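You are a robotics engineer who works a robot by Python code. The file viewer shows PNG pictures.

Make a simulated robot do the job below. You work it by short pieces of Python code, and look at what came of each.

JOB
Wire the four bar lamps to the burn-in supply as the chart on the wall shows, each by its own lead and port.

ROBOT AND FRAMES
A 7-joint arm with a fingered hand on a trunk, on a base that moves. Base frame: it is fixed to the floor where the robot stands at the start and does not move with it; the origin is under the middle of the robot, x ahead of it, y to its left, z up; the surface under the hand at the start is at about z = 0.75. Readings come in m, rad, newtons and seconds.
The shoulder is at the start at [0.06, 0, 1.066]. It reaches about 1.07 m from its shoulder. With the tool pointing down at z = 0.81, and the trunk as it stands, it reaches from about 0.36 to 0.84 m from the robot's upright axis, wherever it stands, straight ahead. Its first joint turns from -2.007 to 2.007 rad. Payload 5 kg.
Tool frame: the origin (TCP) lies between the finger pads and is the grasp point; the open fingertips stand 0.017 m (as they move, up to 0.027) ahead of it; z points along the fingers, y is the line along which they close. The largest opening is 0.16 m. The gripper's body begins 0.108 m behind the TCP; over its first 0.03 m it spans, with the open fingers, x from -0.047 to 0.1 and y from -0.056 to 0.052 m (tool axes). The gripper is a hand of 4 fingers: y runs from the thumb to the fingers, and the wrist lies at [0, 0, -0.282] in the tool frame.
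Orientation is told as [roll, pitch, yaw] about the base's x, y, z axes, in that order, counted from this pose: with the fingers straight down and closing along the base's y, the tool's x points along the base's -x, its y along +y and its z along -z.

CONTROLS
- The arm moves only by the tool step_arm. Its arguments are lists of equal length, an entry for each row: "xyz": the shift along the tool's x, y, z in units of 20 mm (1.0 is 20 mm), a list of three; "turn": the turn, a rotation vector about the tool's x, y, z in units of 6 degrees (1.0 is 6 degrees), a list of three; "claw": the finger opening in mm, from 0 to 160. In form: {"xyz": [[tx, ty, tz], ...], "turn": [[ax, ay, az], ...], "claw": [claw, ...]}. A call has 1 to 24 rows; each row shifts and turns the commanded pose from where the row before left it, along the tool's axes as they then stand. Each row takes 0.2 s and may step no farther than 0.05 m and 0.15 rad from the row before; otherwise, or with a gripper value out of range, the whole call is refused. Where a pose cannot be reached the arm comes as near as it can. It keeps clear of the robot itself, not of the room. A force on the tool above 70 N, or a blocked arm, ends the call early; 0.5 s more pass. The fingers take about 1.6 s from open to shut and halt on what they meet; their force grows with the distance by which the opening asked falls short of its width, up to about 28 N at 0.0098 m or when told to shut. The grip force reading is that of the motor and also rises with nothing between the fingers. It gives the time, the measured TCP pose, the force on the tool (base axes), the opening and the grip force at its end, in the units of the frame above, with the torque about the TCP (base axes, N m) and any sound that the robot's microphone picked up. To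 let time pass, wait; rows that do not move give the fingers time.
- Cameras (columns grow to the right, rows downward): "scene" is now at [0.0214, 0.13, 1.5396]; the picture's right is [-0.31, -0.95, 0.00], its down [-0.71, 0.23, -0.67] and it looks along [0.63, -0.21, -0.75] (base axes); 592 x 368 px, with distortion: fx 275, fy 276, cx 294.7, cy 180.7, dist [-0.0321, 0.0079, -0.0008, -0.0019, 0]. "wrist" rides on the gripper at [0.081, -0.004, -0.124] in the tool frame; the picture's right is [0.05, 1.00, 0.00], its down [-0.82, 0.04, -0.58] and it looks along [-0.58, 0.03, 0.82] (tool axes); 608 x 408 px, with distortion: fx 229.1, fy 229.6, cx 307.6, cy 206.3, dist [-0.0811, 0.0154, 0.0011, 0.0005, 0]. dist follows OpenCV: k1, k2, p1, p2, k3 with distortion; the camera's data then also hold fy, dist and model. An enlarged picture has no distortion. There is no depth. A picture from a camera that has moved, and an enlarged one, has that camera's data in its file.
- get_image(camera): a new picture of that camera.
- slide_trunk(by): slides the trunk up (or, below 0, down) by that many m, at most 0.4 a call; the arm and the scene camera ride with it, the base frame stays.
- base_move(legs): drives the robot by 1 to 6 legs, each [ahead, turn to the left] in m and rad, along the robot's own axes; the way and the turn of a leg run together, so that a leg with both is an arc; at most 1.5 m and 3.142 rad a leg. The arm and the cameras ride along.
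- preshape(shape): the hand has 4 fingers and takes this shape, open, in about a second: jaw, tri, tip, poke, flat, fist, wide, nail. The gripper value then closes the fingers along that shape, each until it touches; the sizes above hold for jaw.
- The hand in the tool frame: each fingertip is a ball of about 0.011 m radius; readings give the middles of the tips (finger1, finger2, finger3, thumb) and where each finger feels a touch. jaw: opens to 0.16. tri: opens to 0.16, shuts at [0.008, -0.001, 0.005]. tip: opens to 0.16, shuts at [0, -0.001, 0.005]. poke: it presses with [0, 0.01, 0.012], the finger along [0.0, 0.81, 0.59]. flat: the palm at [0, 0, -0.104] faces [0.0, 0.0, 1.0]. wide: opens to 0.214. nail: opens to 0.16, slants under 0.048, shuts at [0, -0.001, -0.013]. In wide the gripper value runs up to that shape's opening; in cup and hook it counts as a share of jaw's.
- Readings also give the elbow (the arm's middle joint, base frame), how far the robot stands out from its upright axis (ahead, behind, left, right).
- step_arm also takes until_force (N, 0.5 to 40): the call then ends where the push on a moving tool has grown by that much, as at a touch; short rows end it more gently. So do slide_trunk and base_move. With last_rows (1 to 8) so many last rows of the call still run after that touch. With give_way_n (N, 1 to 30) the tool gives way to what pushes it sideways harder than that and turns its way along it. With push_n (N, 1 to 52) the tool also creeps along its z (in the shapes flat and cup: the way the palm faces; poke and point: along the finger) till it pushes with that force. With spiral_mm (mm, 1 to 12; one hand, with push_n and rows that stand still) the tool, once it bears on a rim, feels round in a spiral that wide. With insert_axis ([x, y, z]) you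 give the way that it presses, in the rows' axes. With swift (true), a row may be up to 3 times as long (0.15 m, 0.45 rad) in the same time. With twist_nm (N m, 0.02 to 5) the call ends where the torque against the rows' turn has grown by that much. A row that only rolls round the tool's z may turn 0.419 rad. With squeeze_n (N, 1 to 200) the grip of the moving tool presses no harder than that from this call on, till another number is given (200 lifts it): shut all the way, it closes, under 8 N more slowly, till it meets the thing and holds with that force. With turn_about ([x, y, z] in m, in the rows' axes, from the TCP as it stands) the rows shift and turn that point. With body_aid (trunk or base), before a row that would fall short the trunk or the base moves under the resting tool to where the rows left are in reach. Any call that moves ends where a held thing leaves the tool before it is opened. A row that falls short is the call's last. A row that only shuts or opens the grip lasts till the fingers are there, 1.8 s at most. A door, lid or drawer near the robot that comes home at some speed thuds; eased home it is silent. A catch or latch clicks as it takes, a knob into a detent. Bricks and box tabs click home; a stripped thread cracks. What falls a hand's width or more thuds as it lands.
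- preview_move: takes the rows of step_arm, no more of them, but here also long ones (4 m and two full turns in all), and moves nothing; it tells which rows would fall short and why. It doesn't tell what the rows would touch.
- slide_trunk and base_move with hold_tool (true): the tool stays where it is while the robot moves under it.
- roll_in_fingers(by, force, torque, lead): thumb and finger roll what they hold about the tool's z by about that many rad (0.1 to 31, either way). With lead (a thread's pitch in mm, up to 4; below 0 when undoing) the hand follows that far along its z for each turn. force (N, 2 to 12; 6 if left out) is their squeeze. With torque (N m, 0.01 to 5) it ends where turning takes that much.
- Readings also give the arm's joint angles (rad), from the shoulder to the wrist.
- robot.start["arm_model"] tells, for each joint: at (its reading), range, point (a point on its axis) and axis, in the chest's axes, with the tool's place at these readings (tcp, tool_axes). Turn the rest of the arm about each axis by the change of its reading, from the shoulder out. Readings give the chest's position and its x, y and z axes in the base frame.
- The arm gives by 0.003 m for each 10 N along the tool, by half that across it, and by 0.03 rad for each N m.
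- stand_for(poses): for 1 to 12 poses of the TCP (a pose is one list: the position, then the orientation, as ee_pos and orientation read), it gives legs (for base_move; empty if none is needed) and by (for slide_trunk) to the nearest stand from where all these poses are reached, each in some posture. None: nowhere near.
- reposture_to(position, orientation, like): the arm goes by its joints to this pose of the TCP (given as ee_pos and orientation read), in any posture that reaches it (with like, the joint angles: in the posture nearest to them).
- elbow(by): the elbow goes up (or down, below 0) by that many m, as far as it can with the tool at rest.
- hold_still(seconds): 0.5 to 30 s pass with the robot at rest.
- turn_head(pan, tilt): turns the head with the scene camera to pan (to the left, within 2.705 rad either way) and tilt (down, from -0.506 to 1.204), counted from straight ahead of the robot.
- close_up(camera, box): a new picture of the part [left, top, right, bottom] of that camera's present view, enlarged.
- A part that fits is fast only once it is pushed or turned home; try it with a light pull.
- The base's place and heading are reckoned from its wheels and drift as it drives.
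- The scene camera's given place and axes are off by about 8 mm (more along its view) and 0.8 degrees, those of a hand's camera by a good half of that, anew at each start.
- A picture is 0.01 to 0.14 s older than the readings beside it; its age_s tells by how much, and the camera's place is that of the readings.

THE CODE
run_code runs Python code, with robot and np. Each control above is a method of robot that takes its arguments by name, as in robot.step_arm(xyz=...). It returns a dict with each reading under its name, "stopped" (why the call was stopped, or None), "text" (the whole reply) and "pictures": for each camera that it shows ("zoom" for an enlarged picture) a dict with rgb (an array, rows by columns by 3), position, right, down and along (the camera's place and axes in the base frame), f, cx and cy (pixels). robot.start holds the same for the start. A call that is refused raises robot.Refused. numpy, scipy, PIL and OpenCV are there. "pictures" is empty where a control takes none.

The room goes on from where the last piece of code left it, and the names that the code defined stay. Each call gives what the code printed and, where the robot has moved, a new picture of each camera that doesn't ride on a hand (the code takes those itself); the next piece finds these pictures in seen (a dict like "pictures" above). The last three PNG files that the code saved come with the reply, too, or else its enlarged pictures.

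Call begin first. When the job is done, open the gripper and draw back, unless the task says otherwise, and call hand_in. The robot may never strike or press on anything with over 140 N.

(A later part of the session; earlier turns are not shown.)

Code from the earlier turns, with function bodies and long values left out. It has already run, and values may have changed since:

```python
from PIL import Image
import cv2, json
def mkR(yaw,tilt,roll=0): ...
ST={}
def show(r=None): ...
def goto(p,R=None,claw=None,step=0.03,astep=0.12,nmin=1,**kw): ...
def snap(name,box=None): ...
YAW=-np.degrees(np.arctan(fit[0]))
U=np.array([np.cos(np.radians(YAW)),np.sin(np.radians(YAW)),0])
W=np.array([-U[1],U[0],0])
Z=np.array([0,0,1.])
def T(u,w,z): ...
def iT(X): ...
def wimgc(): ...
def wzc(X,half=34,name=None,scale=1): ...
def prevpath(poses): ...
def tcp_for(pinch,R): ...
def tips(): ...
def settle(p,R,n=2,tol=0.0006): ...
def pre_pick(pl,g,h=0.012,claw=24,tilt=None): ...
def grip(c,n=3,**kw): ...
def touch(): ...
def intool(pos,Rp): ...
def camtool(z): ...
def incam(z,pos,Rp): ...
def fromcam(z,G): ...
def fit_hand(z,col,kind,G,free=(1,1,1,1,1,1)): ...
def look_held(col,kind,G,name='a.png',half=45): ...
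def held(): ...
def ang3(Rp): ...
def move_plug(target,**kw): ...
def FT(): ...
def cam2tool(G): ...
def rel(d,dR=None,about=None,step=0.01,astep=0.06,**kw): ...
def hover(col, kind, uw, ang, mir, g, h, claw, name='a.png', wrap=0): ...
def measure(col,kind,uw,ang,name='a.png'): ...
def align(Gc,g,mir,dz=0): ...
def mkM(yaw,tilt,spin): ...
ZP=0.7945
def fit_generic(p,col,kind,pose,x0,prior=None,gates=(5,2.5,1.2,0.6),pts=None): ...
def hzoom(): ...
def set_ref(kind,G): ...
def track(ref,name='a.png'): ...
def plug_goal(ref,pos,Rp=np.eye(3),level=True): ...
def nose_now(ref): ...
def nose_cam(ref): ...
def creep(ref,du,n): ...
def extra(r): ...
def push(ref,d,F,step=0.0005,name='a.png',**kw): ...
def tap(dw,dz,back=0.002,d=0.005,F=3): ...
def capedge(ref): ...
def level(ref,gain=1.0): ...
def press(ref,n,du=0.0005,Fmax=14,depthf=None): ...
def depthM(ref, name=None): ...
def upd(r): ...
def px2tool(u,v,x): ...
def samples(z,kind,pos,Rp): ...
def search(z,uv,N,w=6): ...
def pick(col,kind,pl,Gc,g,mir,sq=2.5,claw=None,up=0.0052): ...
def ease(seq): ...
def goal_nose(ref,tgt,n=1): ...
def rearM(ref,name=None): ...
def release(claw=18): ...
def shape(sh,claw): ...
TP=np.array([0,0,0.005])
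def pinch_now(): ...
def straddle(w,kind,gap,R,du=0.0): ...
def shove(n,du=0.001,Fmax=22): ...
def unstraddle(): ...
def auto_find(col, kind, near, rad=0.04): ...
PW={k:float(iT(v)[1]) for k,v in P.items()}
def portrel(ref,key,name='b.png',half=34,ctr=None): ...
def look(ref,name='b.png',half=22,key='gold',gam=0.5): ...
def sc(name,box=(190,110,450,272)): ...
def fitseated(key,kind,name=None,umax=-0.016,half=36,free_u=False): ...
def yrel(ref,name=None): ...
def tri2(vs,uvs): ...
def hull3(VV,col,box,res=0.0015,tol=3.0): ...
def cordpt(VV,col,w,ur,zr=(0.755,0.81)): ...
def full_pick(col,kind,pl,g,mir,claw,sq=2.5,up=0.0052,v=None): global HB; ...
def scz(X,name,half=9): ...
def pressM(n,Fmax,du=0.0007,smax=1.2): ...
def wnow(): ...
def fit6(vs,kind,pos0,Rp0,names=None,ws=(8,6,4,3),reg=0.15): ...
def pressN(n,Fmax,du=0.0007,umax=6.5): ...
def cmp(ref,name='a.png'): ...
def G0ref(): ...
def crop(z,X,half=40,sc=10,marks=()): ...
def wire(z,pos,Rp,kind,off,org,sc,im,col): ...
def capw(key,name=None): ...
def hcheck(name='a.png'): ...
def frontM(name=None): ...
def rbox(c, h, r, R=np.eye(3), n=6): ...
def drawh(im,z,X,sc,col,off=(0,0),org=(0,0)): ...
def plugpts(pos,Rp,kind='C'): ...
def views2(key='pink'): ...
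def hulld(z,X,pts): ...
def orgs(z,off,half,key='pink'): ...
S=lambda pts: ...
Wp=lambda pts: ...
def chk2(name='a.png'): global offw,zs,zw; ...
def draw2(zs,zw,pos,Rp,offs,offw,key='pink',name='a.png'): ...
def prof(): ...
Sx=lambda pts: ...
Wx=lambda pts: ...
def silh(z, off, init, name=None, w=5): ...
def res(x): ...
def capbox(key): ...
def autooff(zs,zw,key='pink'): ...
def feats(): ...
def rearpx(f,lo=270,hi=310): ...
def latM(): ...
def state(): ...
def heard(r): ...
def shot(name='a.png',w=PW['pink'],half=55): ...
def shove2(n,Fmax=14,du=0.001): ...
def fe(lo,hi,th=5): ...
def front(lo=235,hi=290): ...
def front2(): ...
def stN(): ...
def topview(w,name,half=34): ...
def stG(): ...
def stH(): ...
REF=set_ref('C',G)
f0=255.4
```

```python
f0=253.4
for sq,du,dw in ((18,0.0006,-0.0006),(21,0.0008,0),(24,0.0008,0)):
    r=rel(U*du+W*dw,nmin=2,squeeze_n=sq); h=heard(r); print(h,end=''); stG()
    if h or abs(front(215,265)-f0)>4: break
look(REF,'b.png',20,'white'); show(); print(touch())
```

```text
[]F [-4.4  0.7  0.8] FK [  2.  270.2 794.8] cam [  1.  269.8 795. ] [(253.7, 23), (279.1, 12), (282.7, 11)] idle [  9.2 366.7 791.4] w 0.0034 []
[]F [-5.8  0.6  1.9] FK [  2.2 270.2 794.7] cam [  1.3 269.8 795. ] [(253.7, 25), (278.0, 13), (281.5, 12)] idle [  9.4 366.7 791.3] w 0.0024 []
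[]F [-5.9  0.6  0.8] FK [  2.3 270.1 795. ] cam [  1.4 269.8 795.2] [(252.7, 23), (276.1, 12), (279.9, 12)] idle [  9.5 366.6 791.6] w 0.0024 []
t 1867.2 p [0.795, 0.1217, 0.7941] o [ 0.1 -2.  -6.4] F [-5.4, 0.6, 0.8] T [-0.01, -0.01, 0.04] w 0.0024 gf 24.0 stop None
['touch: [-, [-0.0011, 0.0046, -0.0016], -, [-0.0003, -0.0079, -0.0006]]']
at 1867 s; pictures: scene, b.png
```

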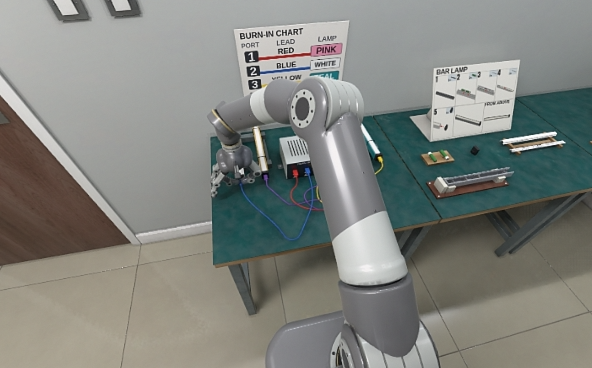

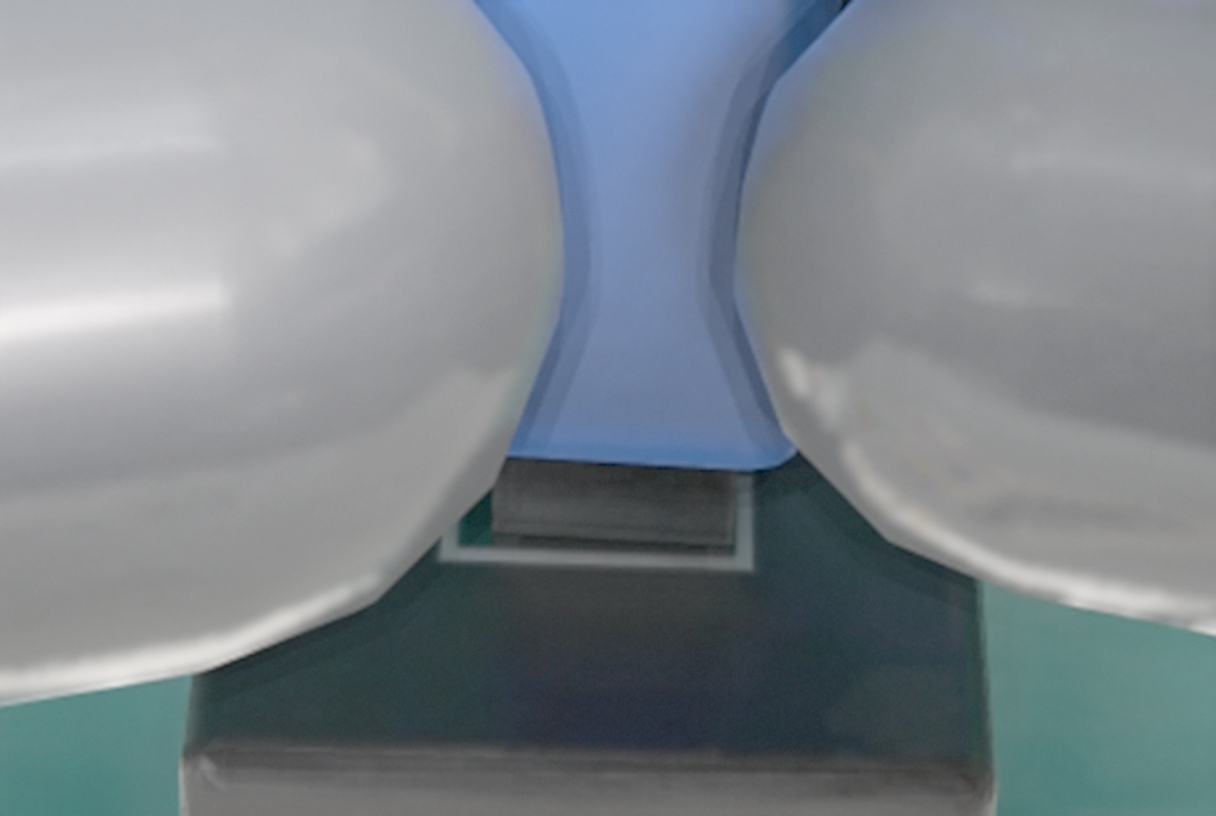

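```python
f0=252.7
for du,dw in ((0.0008,-0.0004),(0.0009,0),(0.0009,0),(0.0009,0),(0.0009,0)):
    r=rel(U*du+W*dw,nmin=2,squeeze_n=25); h=heard(r); print(h,end=''); stG()
    if h or heard(ST['r']) or abs(front(215,262)-f0)>4 or FT()[0]<-15: break
look(REF,'b.png',20,'white'); show(); print(touch())
```

```text
[]F [-7.1  0.1  2.7] FK [  4.  270.  795.3] cam [  4.5 269.8 795.1] [(253.1, 23), (274.0, 10), (277.4, 9)] idle [ 11.2 366.5 791.9] w 0.0024 []
[]F [-8.3  0.7  0.8] FK [  3.6 269.1 795.7] cam [  4.  269.7 796.4] [(252.4, 21), (269.8, 9), (273.3, 9)] idle [ 10.7 365.7 792.2] w 0.0024 []
[]F [-7.9  0.7  0.7] FK [  3.6 269.1 795.7] cam [  4.  269.8 796.4] [(252.4, 21), (269.7, 10), (273.3, 10)] idle [ 10.7 365.7 792.2] w 0.0024 []
[]F [-9.9  0.2  1.1] FK [  3.9 269.1 795.7] cam [  4.3 269.7 796.3] [(252.5, 20), (268.1, 10), (271.7, 10)] idle [ 11.  365.6 792.2] w 0.0024 []
[]F [-10.5  -1.1   3. ] FK [  4.9 270.9 796.2] cam [  4.7 269.1 796.4] [(253.0, 23), (266.9, 9), (270.6, 9)] idle [ 12.3 367.4 792.7] w 0.0024 []
t 1872.5 p [0.7977, 0.1223, 0.7951] o [ 0.  -2.3 -6.5] F [-10.4, -0.4, 3.4] T [-0.01, -0.07, -0.03] w 0.0024 gf 25.3 stop None
['touch: [-, [-0.0009, 0.0057, -0.003], -, [-0.0014, -0.0078, -0.0007]]']
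at 1873 s; pictures: scene, b.png
```

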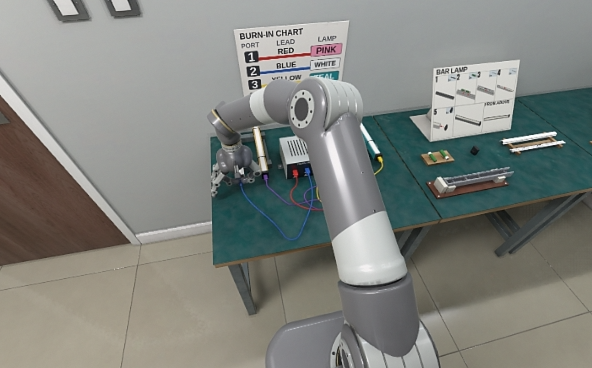

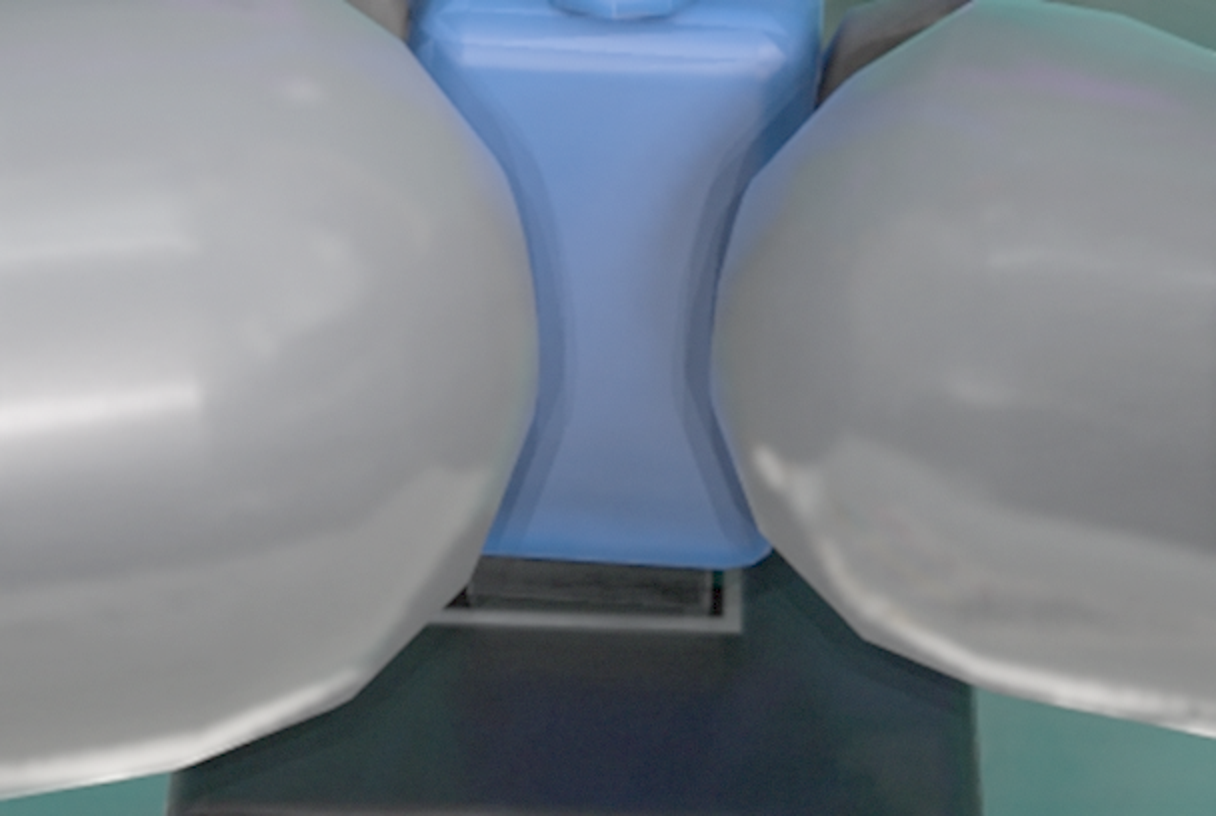

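```python
f0=252.7
for du,dw in ((0.0008,0),(0.0008,0),(0.0008,0),(0.0008,0)):
    r=rel(U*du+W*dw,nmin=2,squeeze_n=25); h=heard(r); print(h,end=''); stG()
    if h or heard(ST['r']) or abs(front(215,259)-f0)>4 or FT()[0]<-15: break
look(REF,'b.png',20,'white'); show(); print(touch())
```

```text
[]F [-4.6 -0.2  0.1] FK [  9.9 269.2 795.6] cam [  9.2 269.6 795.1] [(233.3, 12)] idle [ 16.8 365.8 792.2] w 0.002 []
t 1874.0 p [0.8024, 0.12, 0.7946] o [ 0.  -2.3 -6.2] F [-3.8, -0.2, 0.1] T [-0.03, 0.02, -0.06] w 0.002 gf 24.8 stop None
['touch: [-, [0.0002, 0.0043, -0.0018], -, [0.001, -0.008, -0.0009]]']
at 1874 s; pictures: scene, b.png
```

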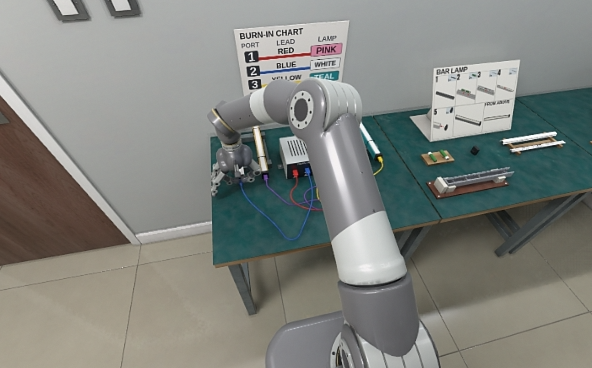

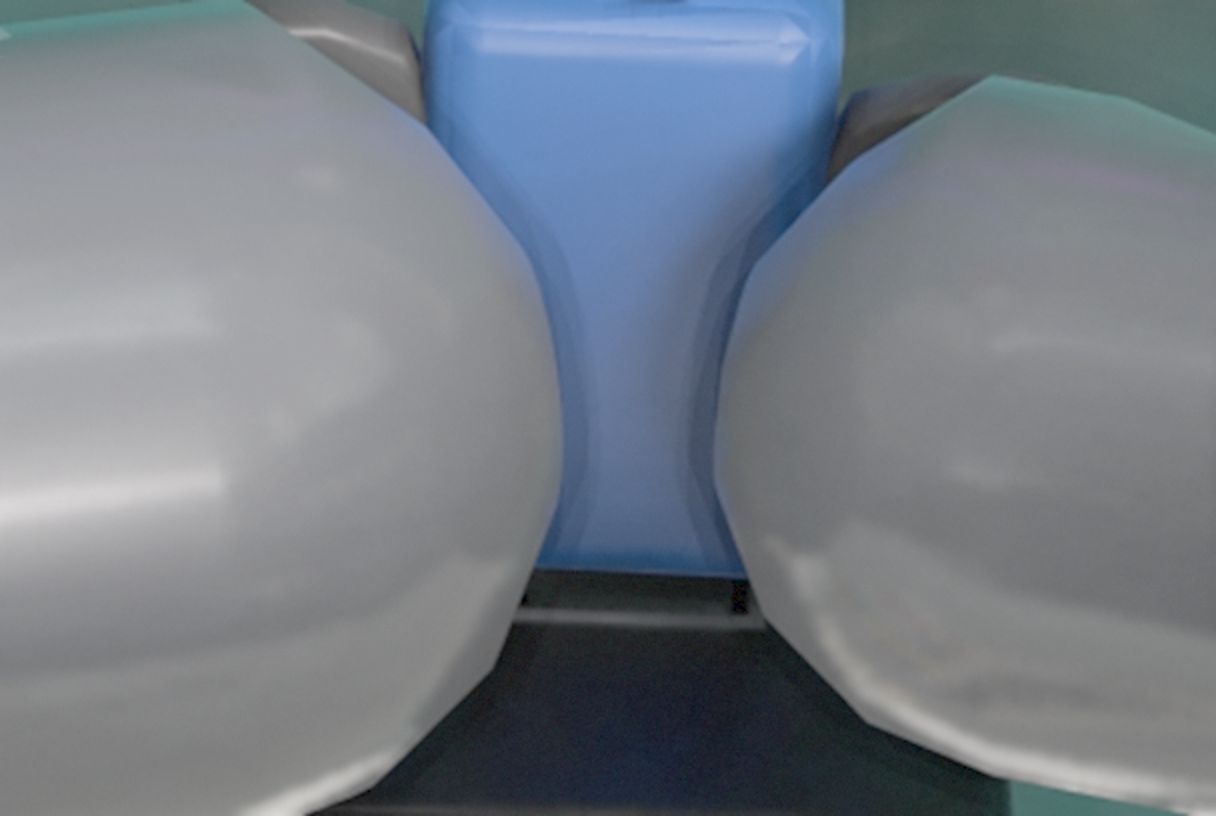

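```python
f0=233.3
for i in range(6):
    r=rel(U*0.0008,nmin=2,squeeze_n=26); h=heard(r); print(h,end=''); stG(); print(fe(200,260,5))
    if h or heard(ST['r']) or abs(front(200,240)-f0)>4 or FT()[0]<-15: break
look(REF,'b.png',20,'white'); show(); print(touch())
```

```text
[]F [-5.5  0.8  1. ] FK [  9.9 269.2 795.6] cam [  9.2 269.5 795.1] [(233.3, 13)] idle [ 16.8 365.8 792.2] w 0.002 []
[(233.4, 13)]
[]F [-7.6  1.2 -0.9] FK [  9.9 269.1 795.8] cam [  8.5 269.2 794.9] [(233.0, 12)] idle [ 17.1 365.6 792.3] w 0.002 []
[(233.0, 14), (246.9, 5)]
[]F [-7.5  0.6 -0.5] FK [  9.9 269.1 795.8] cam [  8.5 269.2 794.9] [(233.0, 14)] idle [ 17.1 365.6 792.3] w 0.002 []
[(232.9, 12)]
  >> heard: snap
['heard: snap']F [-8.2 -0.4  1.5] FK [ 10.5 270.  795.6] cam [  9.9 268.8 796.3] [(232.6, 8)] idle [ 17.6 366.5 792.1] w 0.002 []
[(232.5, 8)]
t 1878.0 p [0.8031, 0.1207, 0.7946] o [ 0.  -2.2 -6.3] F [-8.7, 0.8, 1.0] T [-0.01, -0.01, -0.03] w 0.002 gf 26.2 stop None
['touch: [-, [0.0003, 0.0047, -0.0024], -, [-0.0001, -0.0079, -0.0006]]']
at 1878 s; pictures: scene, b.png
```

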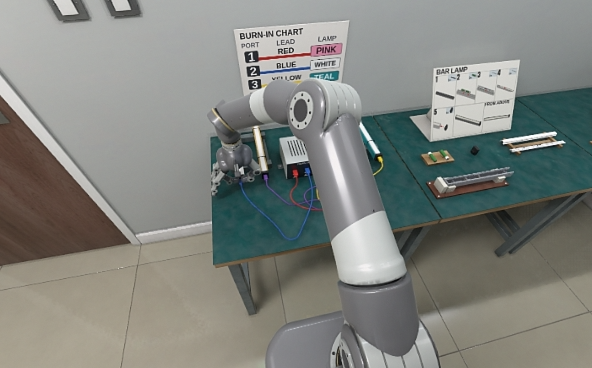

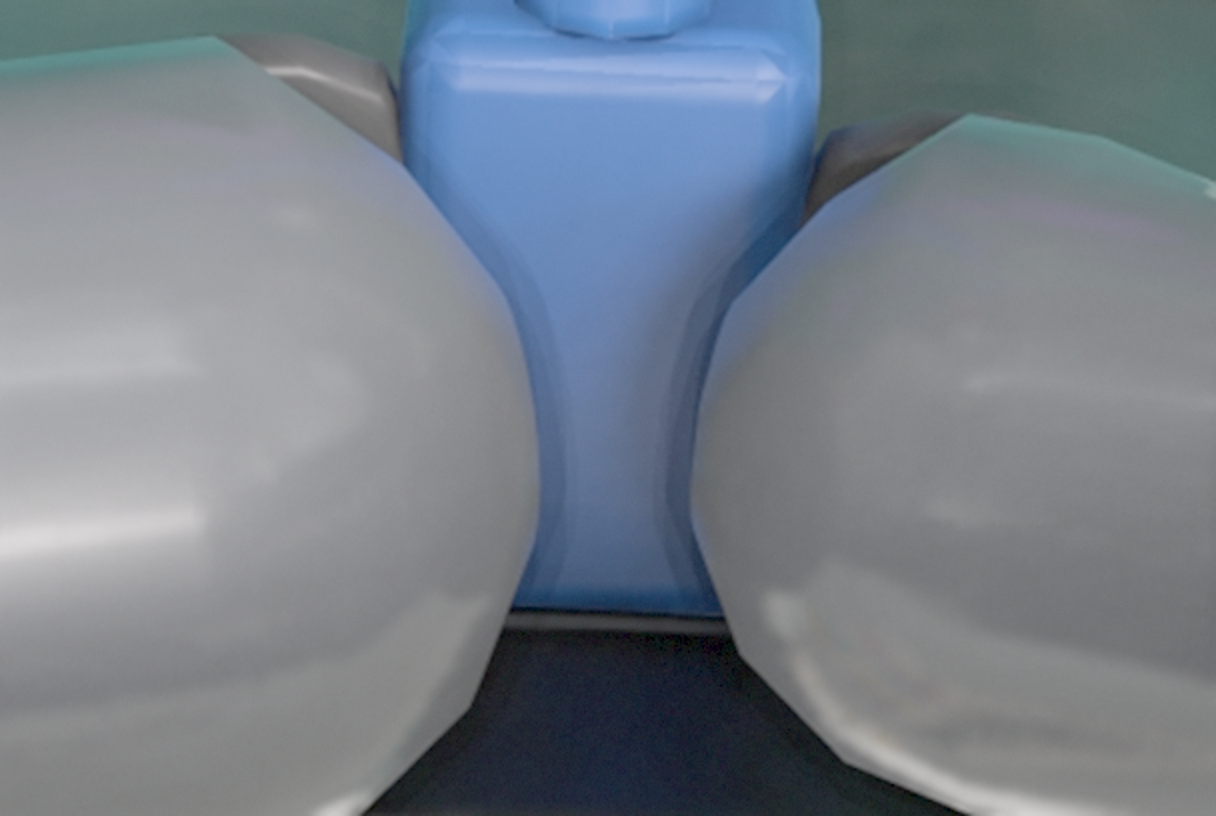

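```python
f0=232.6
for i in range(2):
    r=rel(U*0.0007,nmin=2); h=heard(r); print(h,end=''); stG(); print(fe(200,300,4))
    if abs(front(200,240)-f0)>3 or FT()[0]<-10.5: break
look(REF,'b.png',20,'white'); show(); print(touch())
```

```text
[]F [-8.   0.6  1.2] FK [ 10.6 269.9 795.6] cam [ 10.  268.8 796.3] [(232.6, 8)] idle [ 17.7 366.4 792.1] w 0.002 []
[(232.5, 8), (238.2, 4), (292.4, 4)]
[]F [-7.9  2.4  1.5] FK [ 11.  268.5 794.7] cam [ 11.7 268.8 795.5] [] idle [ 17.9 365.  791.3] w 0.002 []
[(229.9, 4), (232.5, 4), (288.5, 4)]
t 1880.0 p [0.8035, 0.1191, 0.7937] o [ 0.1 -2.2 -6.2] F [-6.9, 3.7, 0.5] T [0.01, -0.07, 0.02] w 0.002 gf 25.8 stop None
['touch: [-, [-0.0002, 0.0059, -0.0023], -, [0.001, -0.0067, -0.001]]']
at 1880 s; pictures: scene, b.png
```

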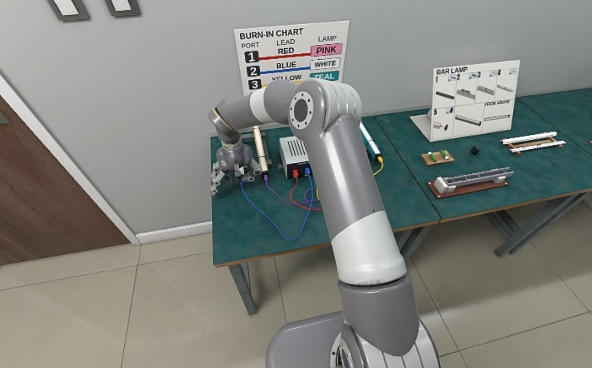

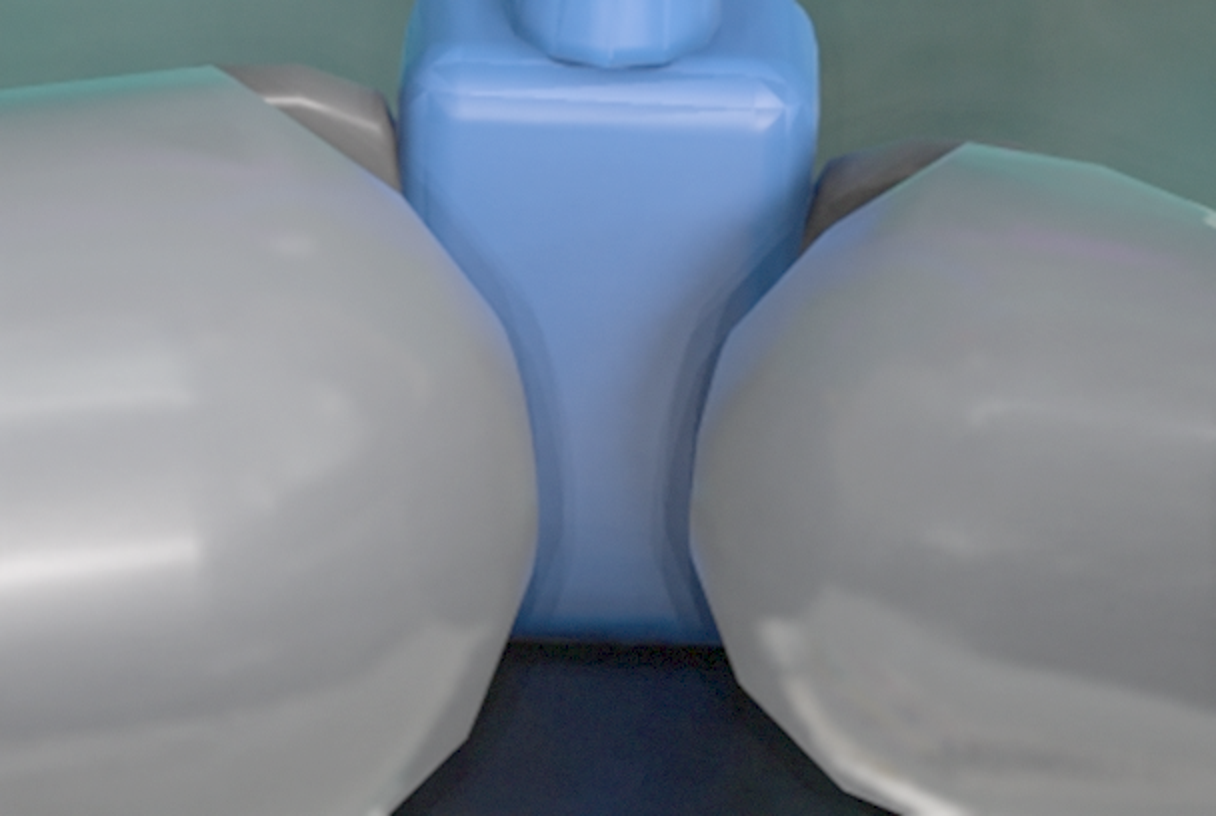

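```python
r=rel(U*0.0006+W*0.0003,nmin=2); stH()
for sq,du,dw,dz in ((20,-0.0009,0.0002,0.0),(15,-0.0009,0.0002,0.0),(10,-0.0009,0.0,0.0),(6,-0.0008,0.0,0),(4,-0.0004,0.0,0),(2,0,0,0.0003)):
    r=rel(U*du+W*dw+Z*dz,nmin=3,squeeze_n=sq); print(sq,heard(r),end=' '); stH()
look(REF,'a.png',24,'white'); show(); print(touch())
```

```text
F [-10.2   0.9   1.8] FK [ 11.1 268.5 794.7] 230.5 [] w 0.002 []
20 [] F [-9.5 -0.9  2. ] FK [ 11.2 268.5 794.8] 229.2 [] w 0.0017 []
15 [] F [-7.1 -0.9  1.5] FK [ 11.2 268.6 794.9] 229.4 [(286.3, 5)] w 0.0014 []
10 [] F [-2.2 -1.3  0.2] FK [ 11.2 268.7 795. ] 229.4 [(286.3, 5)] w 0.0016 []
6 [] F [-2.1 -1.9  0.9] FK [ 11.2 269.  794.7] 231.1 [(287.6, 5)] w 0.0029 []
4 [] F [-0.9 -0.8  0.4] FK [ 11.2 269.  794.7] 230.8 [(287.6, 5)] w 0.0029 []
2 [] F [ 2.2 -0.6  0.9] FK [ 12.2 269.8 795. ] 231.1 [] w 0.0033 []
t 1889.4 p [0.8048, 0.1204, 0.7939] o [ 0.  -2.4 -6.3] F [1.9, -0.5, 1.8] T [0.04, -0.01, -0.02] w 0.0033 gf 1.7 stop None
['touch: [-, [0.0009, 0.0044, -0.0017], -, [-0.0018, -0.0076, -0.0016]]']
at 1889 s; pictures: scene, a.png
```

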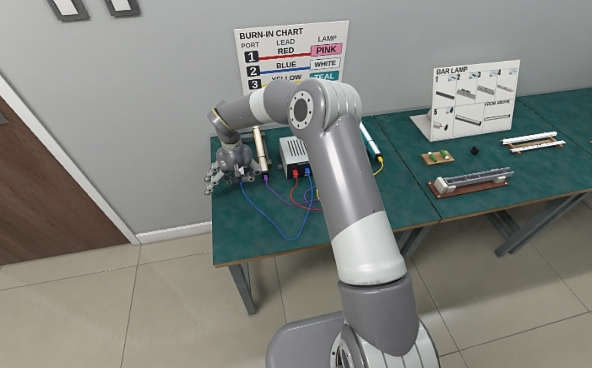

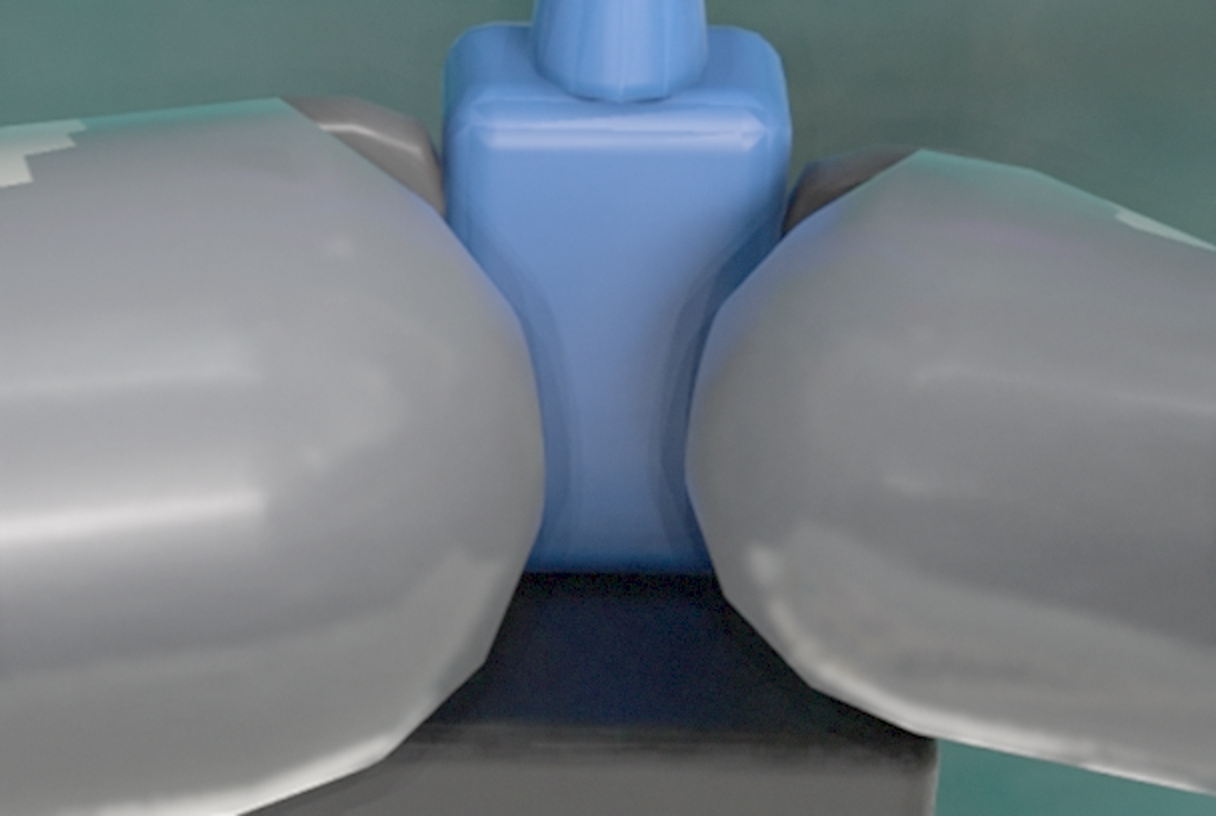

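```python
r=grip(19,6); print(heard(r),FT(),touch())
r=rel(-U*0.002+Z*0.004,step=0.002,until_force=3); print(FT(),touch(),heard(r))
r=rel(Z*0.03,step=0.005,until_force=3); print(FT(),heard(r))
rel(Z*0.065,step=0.015); grip(60,3)
print(prevpath([(T(0.062,PW['white'],0.90),mkR(YAW,0)),(T(0.062,PW['white'],0.872),mkR(YAW,0))]))
goto(T(0.062,PW['white'],0.90),mkR(YAW,0),step=0.02)
z=topview(PW['white'],'a.png',30)
```

```text
[] [ 0.4 -0.3  0.4] []
[0.  0.5 0.4] [] []
[-0.9 -0.4  0. ] []
[1, 2]every row is in reach
fingertips at the last pose, as now bent (base frame): [[0.86, 0.239, 0.887], [0.882, 0.153, 0.875], [0.919, 0.225, 0.879], [0.873, 0.07, 0.877]]
at 1900 s; pictures: scene, a.png
```

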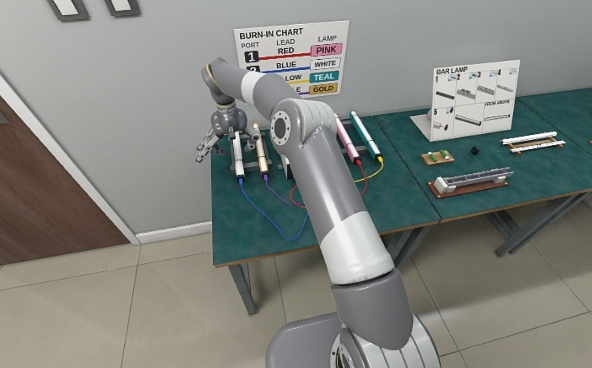

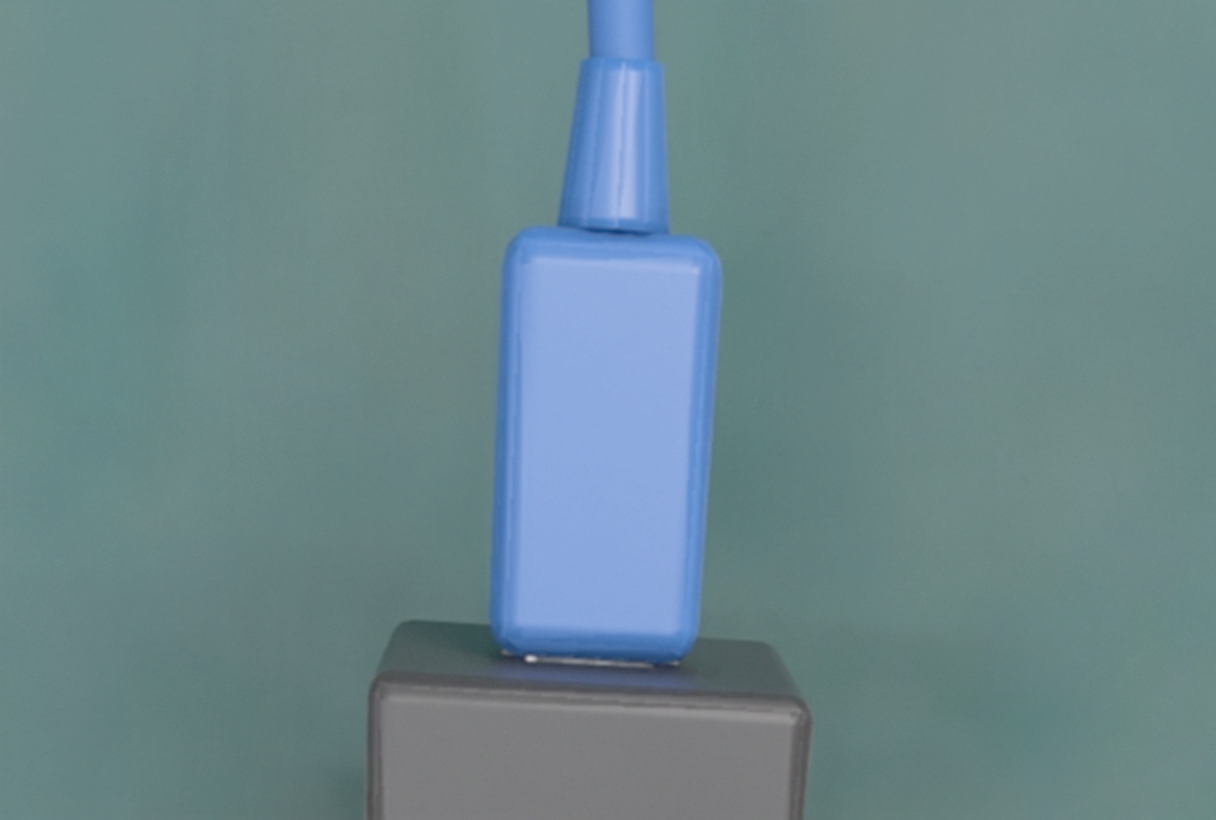

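```python
keys=['white','gold','p1','p2','p3','p4','pink','teal']
print(prevpath([(T(0.076,PW[k],0.88),mkR(YAW,0)) for k in keys]))
TV={}
for k in keys:
    r=goto(T(0.076,PW[k],0.88),mkR(YAW,0),claw=60,step=0.015,until_force=None) if False else goto(T(0.076,PW[k],0.88),mkR(YAW,0),claw=60,step=0.015)
    upd(robot.hold_still(seconds=0.5))
    TV[k]=wzc(T(-0.008,PW[k],ZP),22); print(k,iT(ST['p']).round(3),FT(),heard(r))
def tile(k):
    im=(255*(TV[k]['rgb']/255.)**0.6).astype(np.uint8); im=np.ascontiguousarray(im); cv2.putText(im,k,(8,30),cv2.FONT_HERSHEY_SIMPLEX,1,(255,255,255),2); return im[:408,:608]
for n,ks in (('a.png',['white','gold','pink','teal']),('b.png',['p1','p2','p3','p4'])):
    t=[cv2.resize(tile(k),(608,408)) for k in ks]; Image.fromarray(np.vstack([np.hstack(t[:2]),np.hstack(t[2:])])).save(n)
```

```text
[1, 2, 3, 4, 5, 6, 7, 8]would fall short: row 8 (row 8: the arm is stretched; short by 0.056 m and 0.0 rad; no clear posture reaches the last pose from here; it does with the base 0.1 m ahead and 0.0 to the left; it does with the tool turned by [-0.052, -0.524, 0.0] rad about the base axes; with body_aid the robot looks for a place from which the rows are in reach)
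fingertips at the last pose, as now bent (base frame): [[0.82, -0.3, 0.895], [0.841, -0.386, 0.884], [0.88, -0.308, 0.893], [0.833, -0.469, 0.886]]
white [0.075 0.27  0.88 ] [-0.1  0.1 -0.4] []
gold [0.077 0.181 0.876] [ 0.2 -0.1  0.3] []
p1 [0.078 0.071 0.881] [-0.1 -0.3 -0.1] []
p2 [0.074 0.022 0.883] [-0.2 -0.1 -0. ] []
p3 [ 0.076 -0.023  0.88 ] [ 0.2  0.3 -0.5] []
p4 [ 0.076 -0.07   0.88 ] [-0.1 -0.2  0.1] []
pink [ 0.074 -0.181  0.879] [ 0.2 -0.3 -0. ] []
  >> out of reach, approached as far as the arm can: row 3 (row 3: the arm is stretched; short by 0.009 m and 0.0 rad)
teal [ 0.077 -0.216  0.88 ] [0.1 0.  0. ] []
at 1916 s; pictures: scene, a.png, b.png
```

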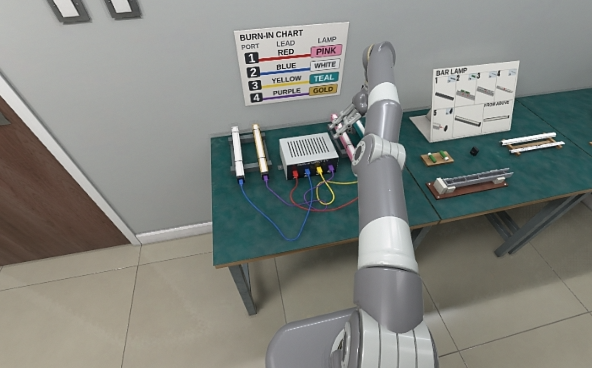

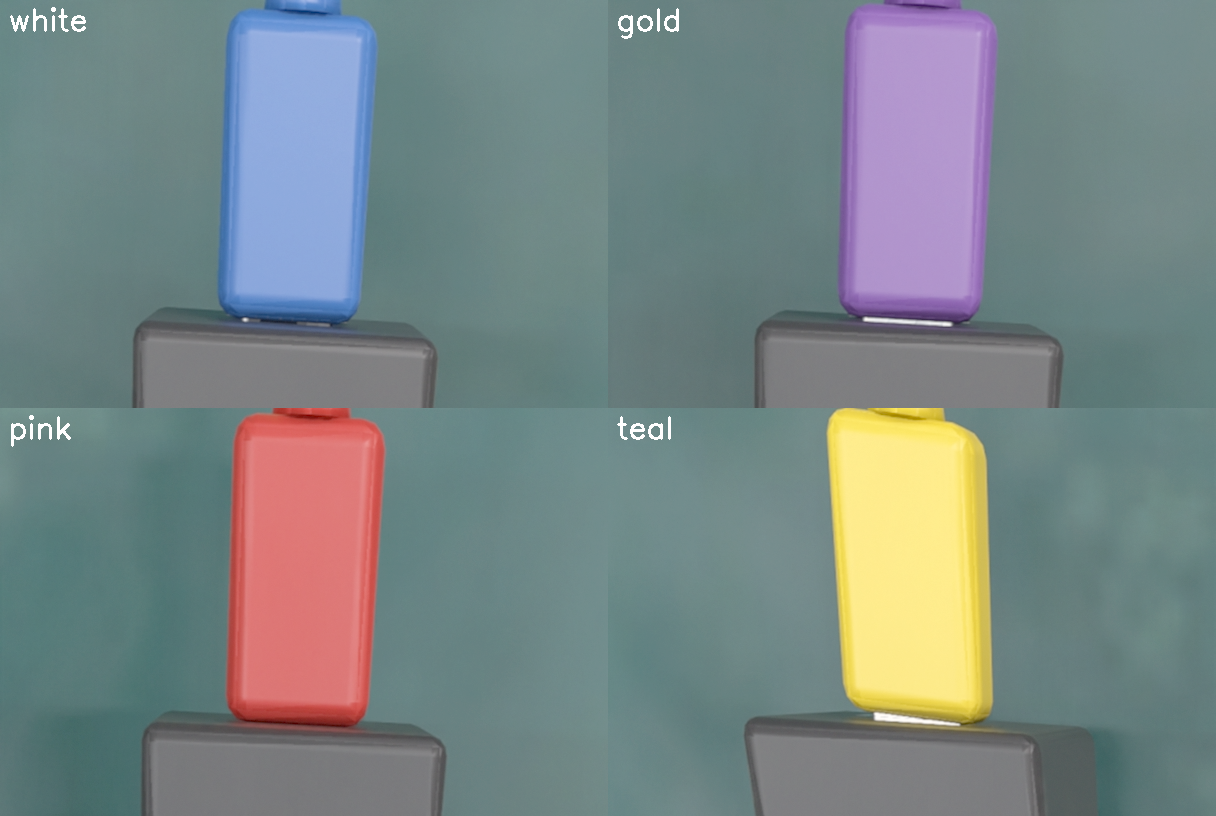

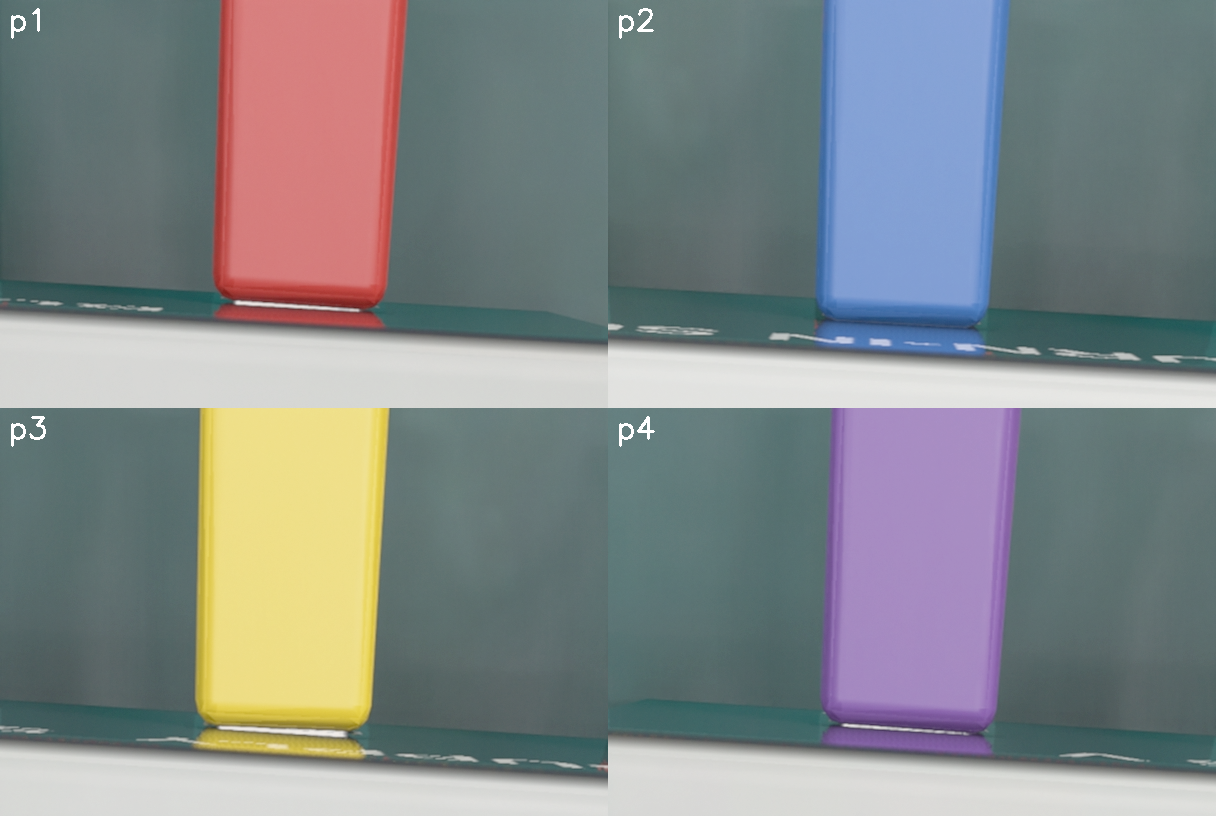

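```python
print(TP)
snap('o')
way=[(T(-0.06,-0.2,0.94),mkR(YAW,0)),(T(-0.08,-0.24,0.94),mkR(YAW-90,0)),(T(-0.08,-0.27,0.94),mkR(YAW-180,0)),(T(-0.082,-0.27,0.87),mkR(YAW-180,0))]
print(prevpath(way)); show()
```

```text
[0.    0.    0.005]
[1, 4, 7, 8]every row is in reach
fingertips at the last pose, as now bent (base frame): [[0.694, -0.536, 0.884], [0.673, -0.449, 0.872], [0.635, -0.528, 0.881], [0.682, -0.367, 0.873]]
t 1916.4 p [0.8421, -0.374, 0.8806] o [-0.1 -0.3 -5.7] F [-0.7, -0.3, -0.5] T [0.02, 0.04, 0.01] w 0.0595 gf 0.1 stop None
at 1916 s; pictures: scene
```

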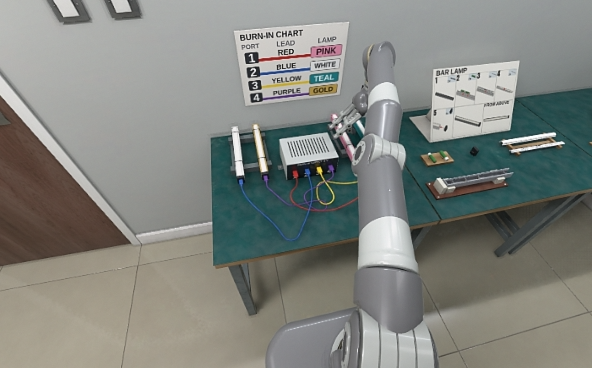

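```python
for p,R in way[:3]:
    goto(p,R,step=0.02,astep=0.1); snap('o')
show()
goto(*way[3],step=0.012); snap('o'); goto(*way[3]); snap('o'); show()
z=wzc(T(-0.010,PW['teal'],ZP),22); Image.fromarray((255*(z['rgb']/255.)**0.6).astype(np.uint8)).resize((1216,816),Image.BICUBIC).save('a.png')
b=wimgc(); Image.fromarray((255*(b['rgb']/255.)**0.7).astype(np.uint8)).resize((1216,816),Image.BICUBIC).save('b.png')
```

```text
t 1929.2 p [0.6795, -0.4109, 0.9393] o [  0.1  -0.2 173.9] F [0.8, 0.5, 0.4] T [0.0, 0.0, -0.01] w 0.0598 gf 0.1 stop None
t 1932.5 p [0.6775, -0.4101, 0.8698] o [  0.1  -0.1 174.2] F [-0.8, -0.7, -0.5] T [0.0, -0.01, -0.02] w 0.0598 gf 0.1 stop None
at 1932 s; pictures: scene, a.png, b.png
```

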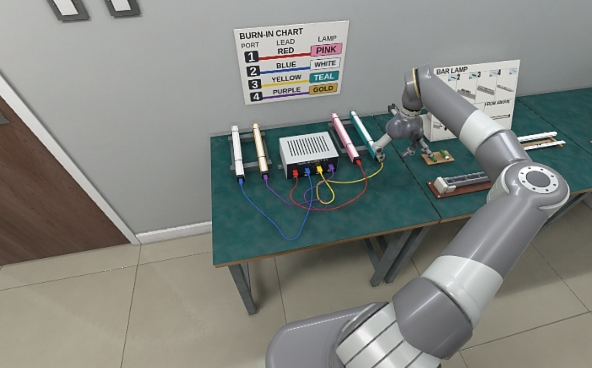

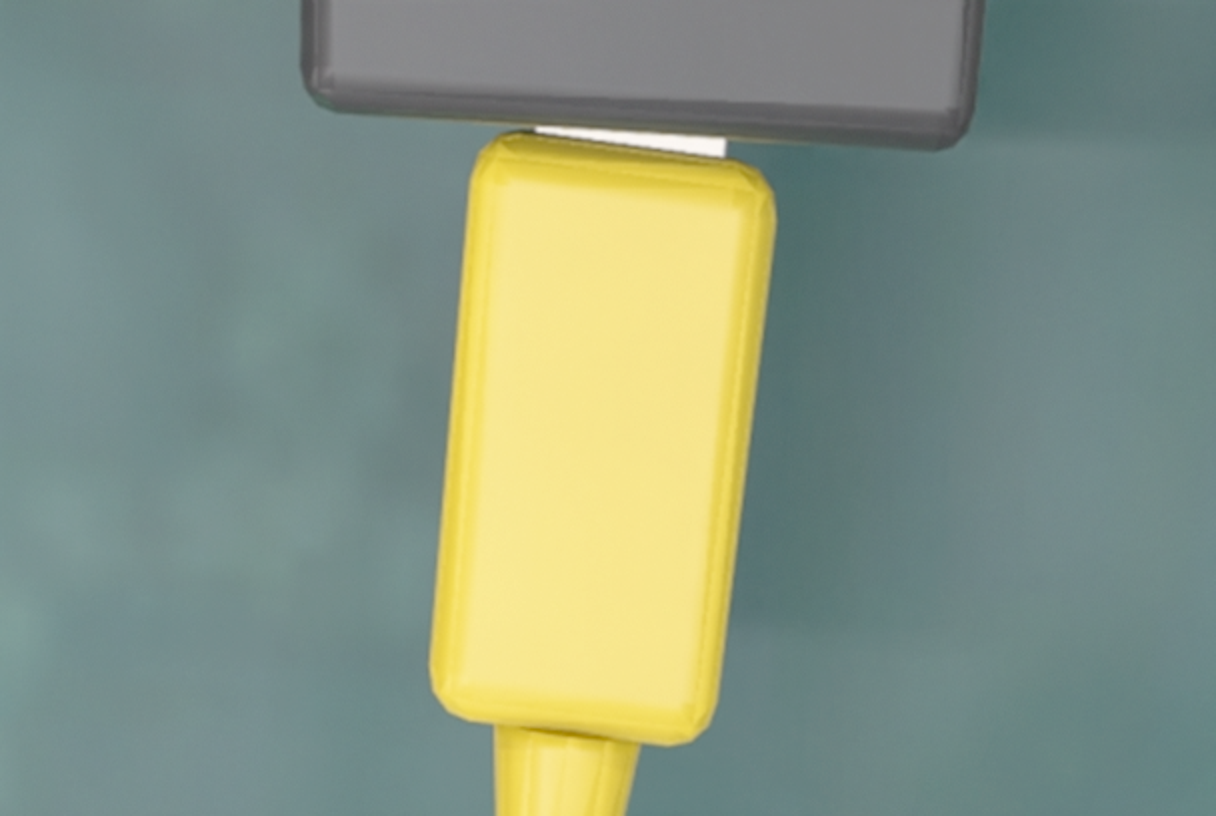

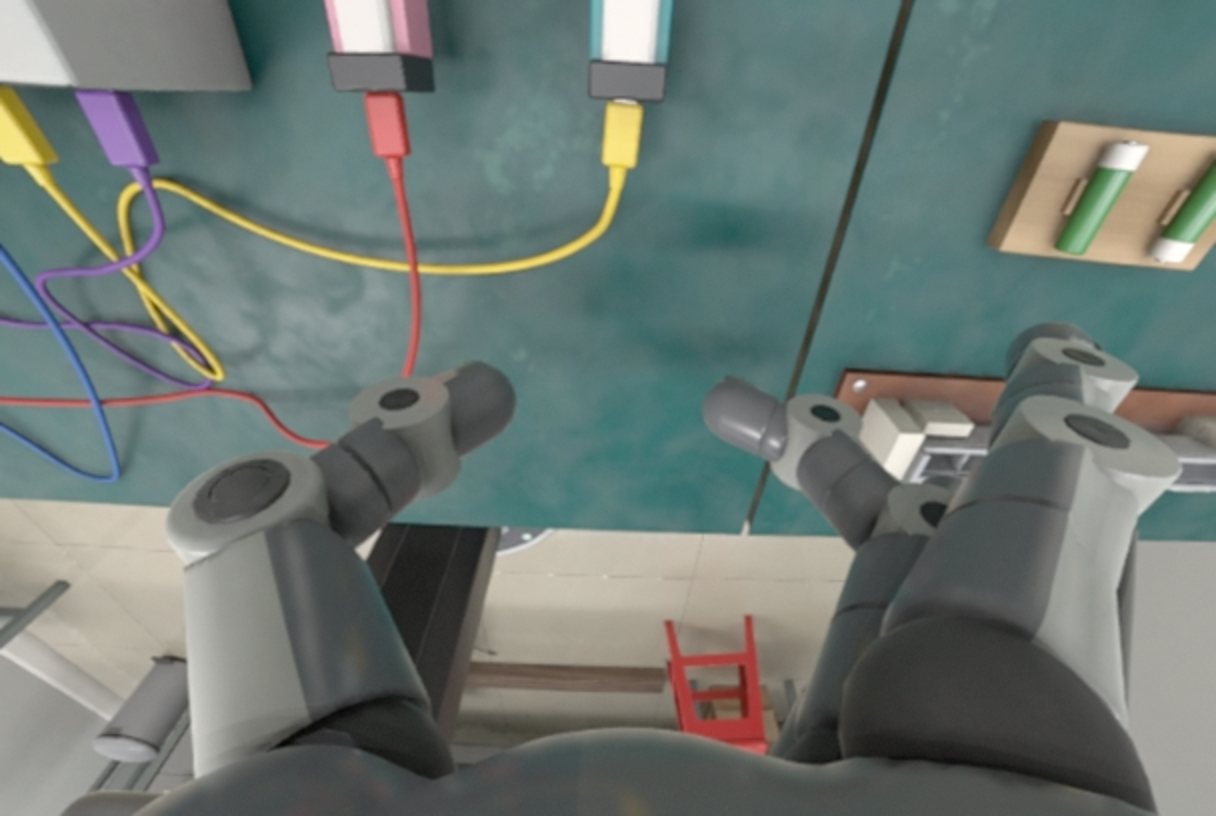

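```python
shape('tip',16)
Rn=mkR(YAW+180,-30); print(Rn[:,2]@U, Rn[:,2]@Z)
w=PW['teal']+0.0012
p0=T(-(0.0006+0.022+0.016),w,ZP+0.03)-Rn@TP
print(prevpath([(p0+Z*0.03,Rn),(p0,Rn),(p0-Z*0.03,Rn),(p0-Z*0.03+U*0.012,Rn)]))
goto(p0+Z*0.03,Rn,claw=16,step=0.015,astep=0.08); snap('o'); goto(p0,Rn,step=0.008,until_force=4); snap('o'); show()
print([iT(t).round(4) for t in tips()], pinch_now())
shot('a.png',PW['teal'],50)
```

```text
0.4999999999999999 -0.8660254037844386
[1, 2, 3, 4]every row is in reach
fingertips at the last pose, as now bent (base frame): [[0.738, -0.541, 0.827], [0.733, -0.434, 0.795], [0.688, -0.534, 0.795], [0.737, -0.395, 0.796]]
t 1941.2 p [0.7187, -0.4155, 0.8308] o [  0.2  29.9 174. ] F [-0.6, 0.5, -0.6] T [0.04, 0.01, 0.01] w 0.0169 gf 0.1 stop None
[array([-0.0244, -0.3955,  0.8595]), array([-0.0383, -0.2886,  0.8265]), array([-0.0732, -0.3894,  0.8252]), array([-0.0391, -0.2491,  0.8272])] [-0.03909062 -0.27018444  0.82530385]
at 1941 s; pictures: scene, a.png
```

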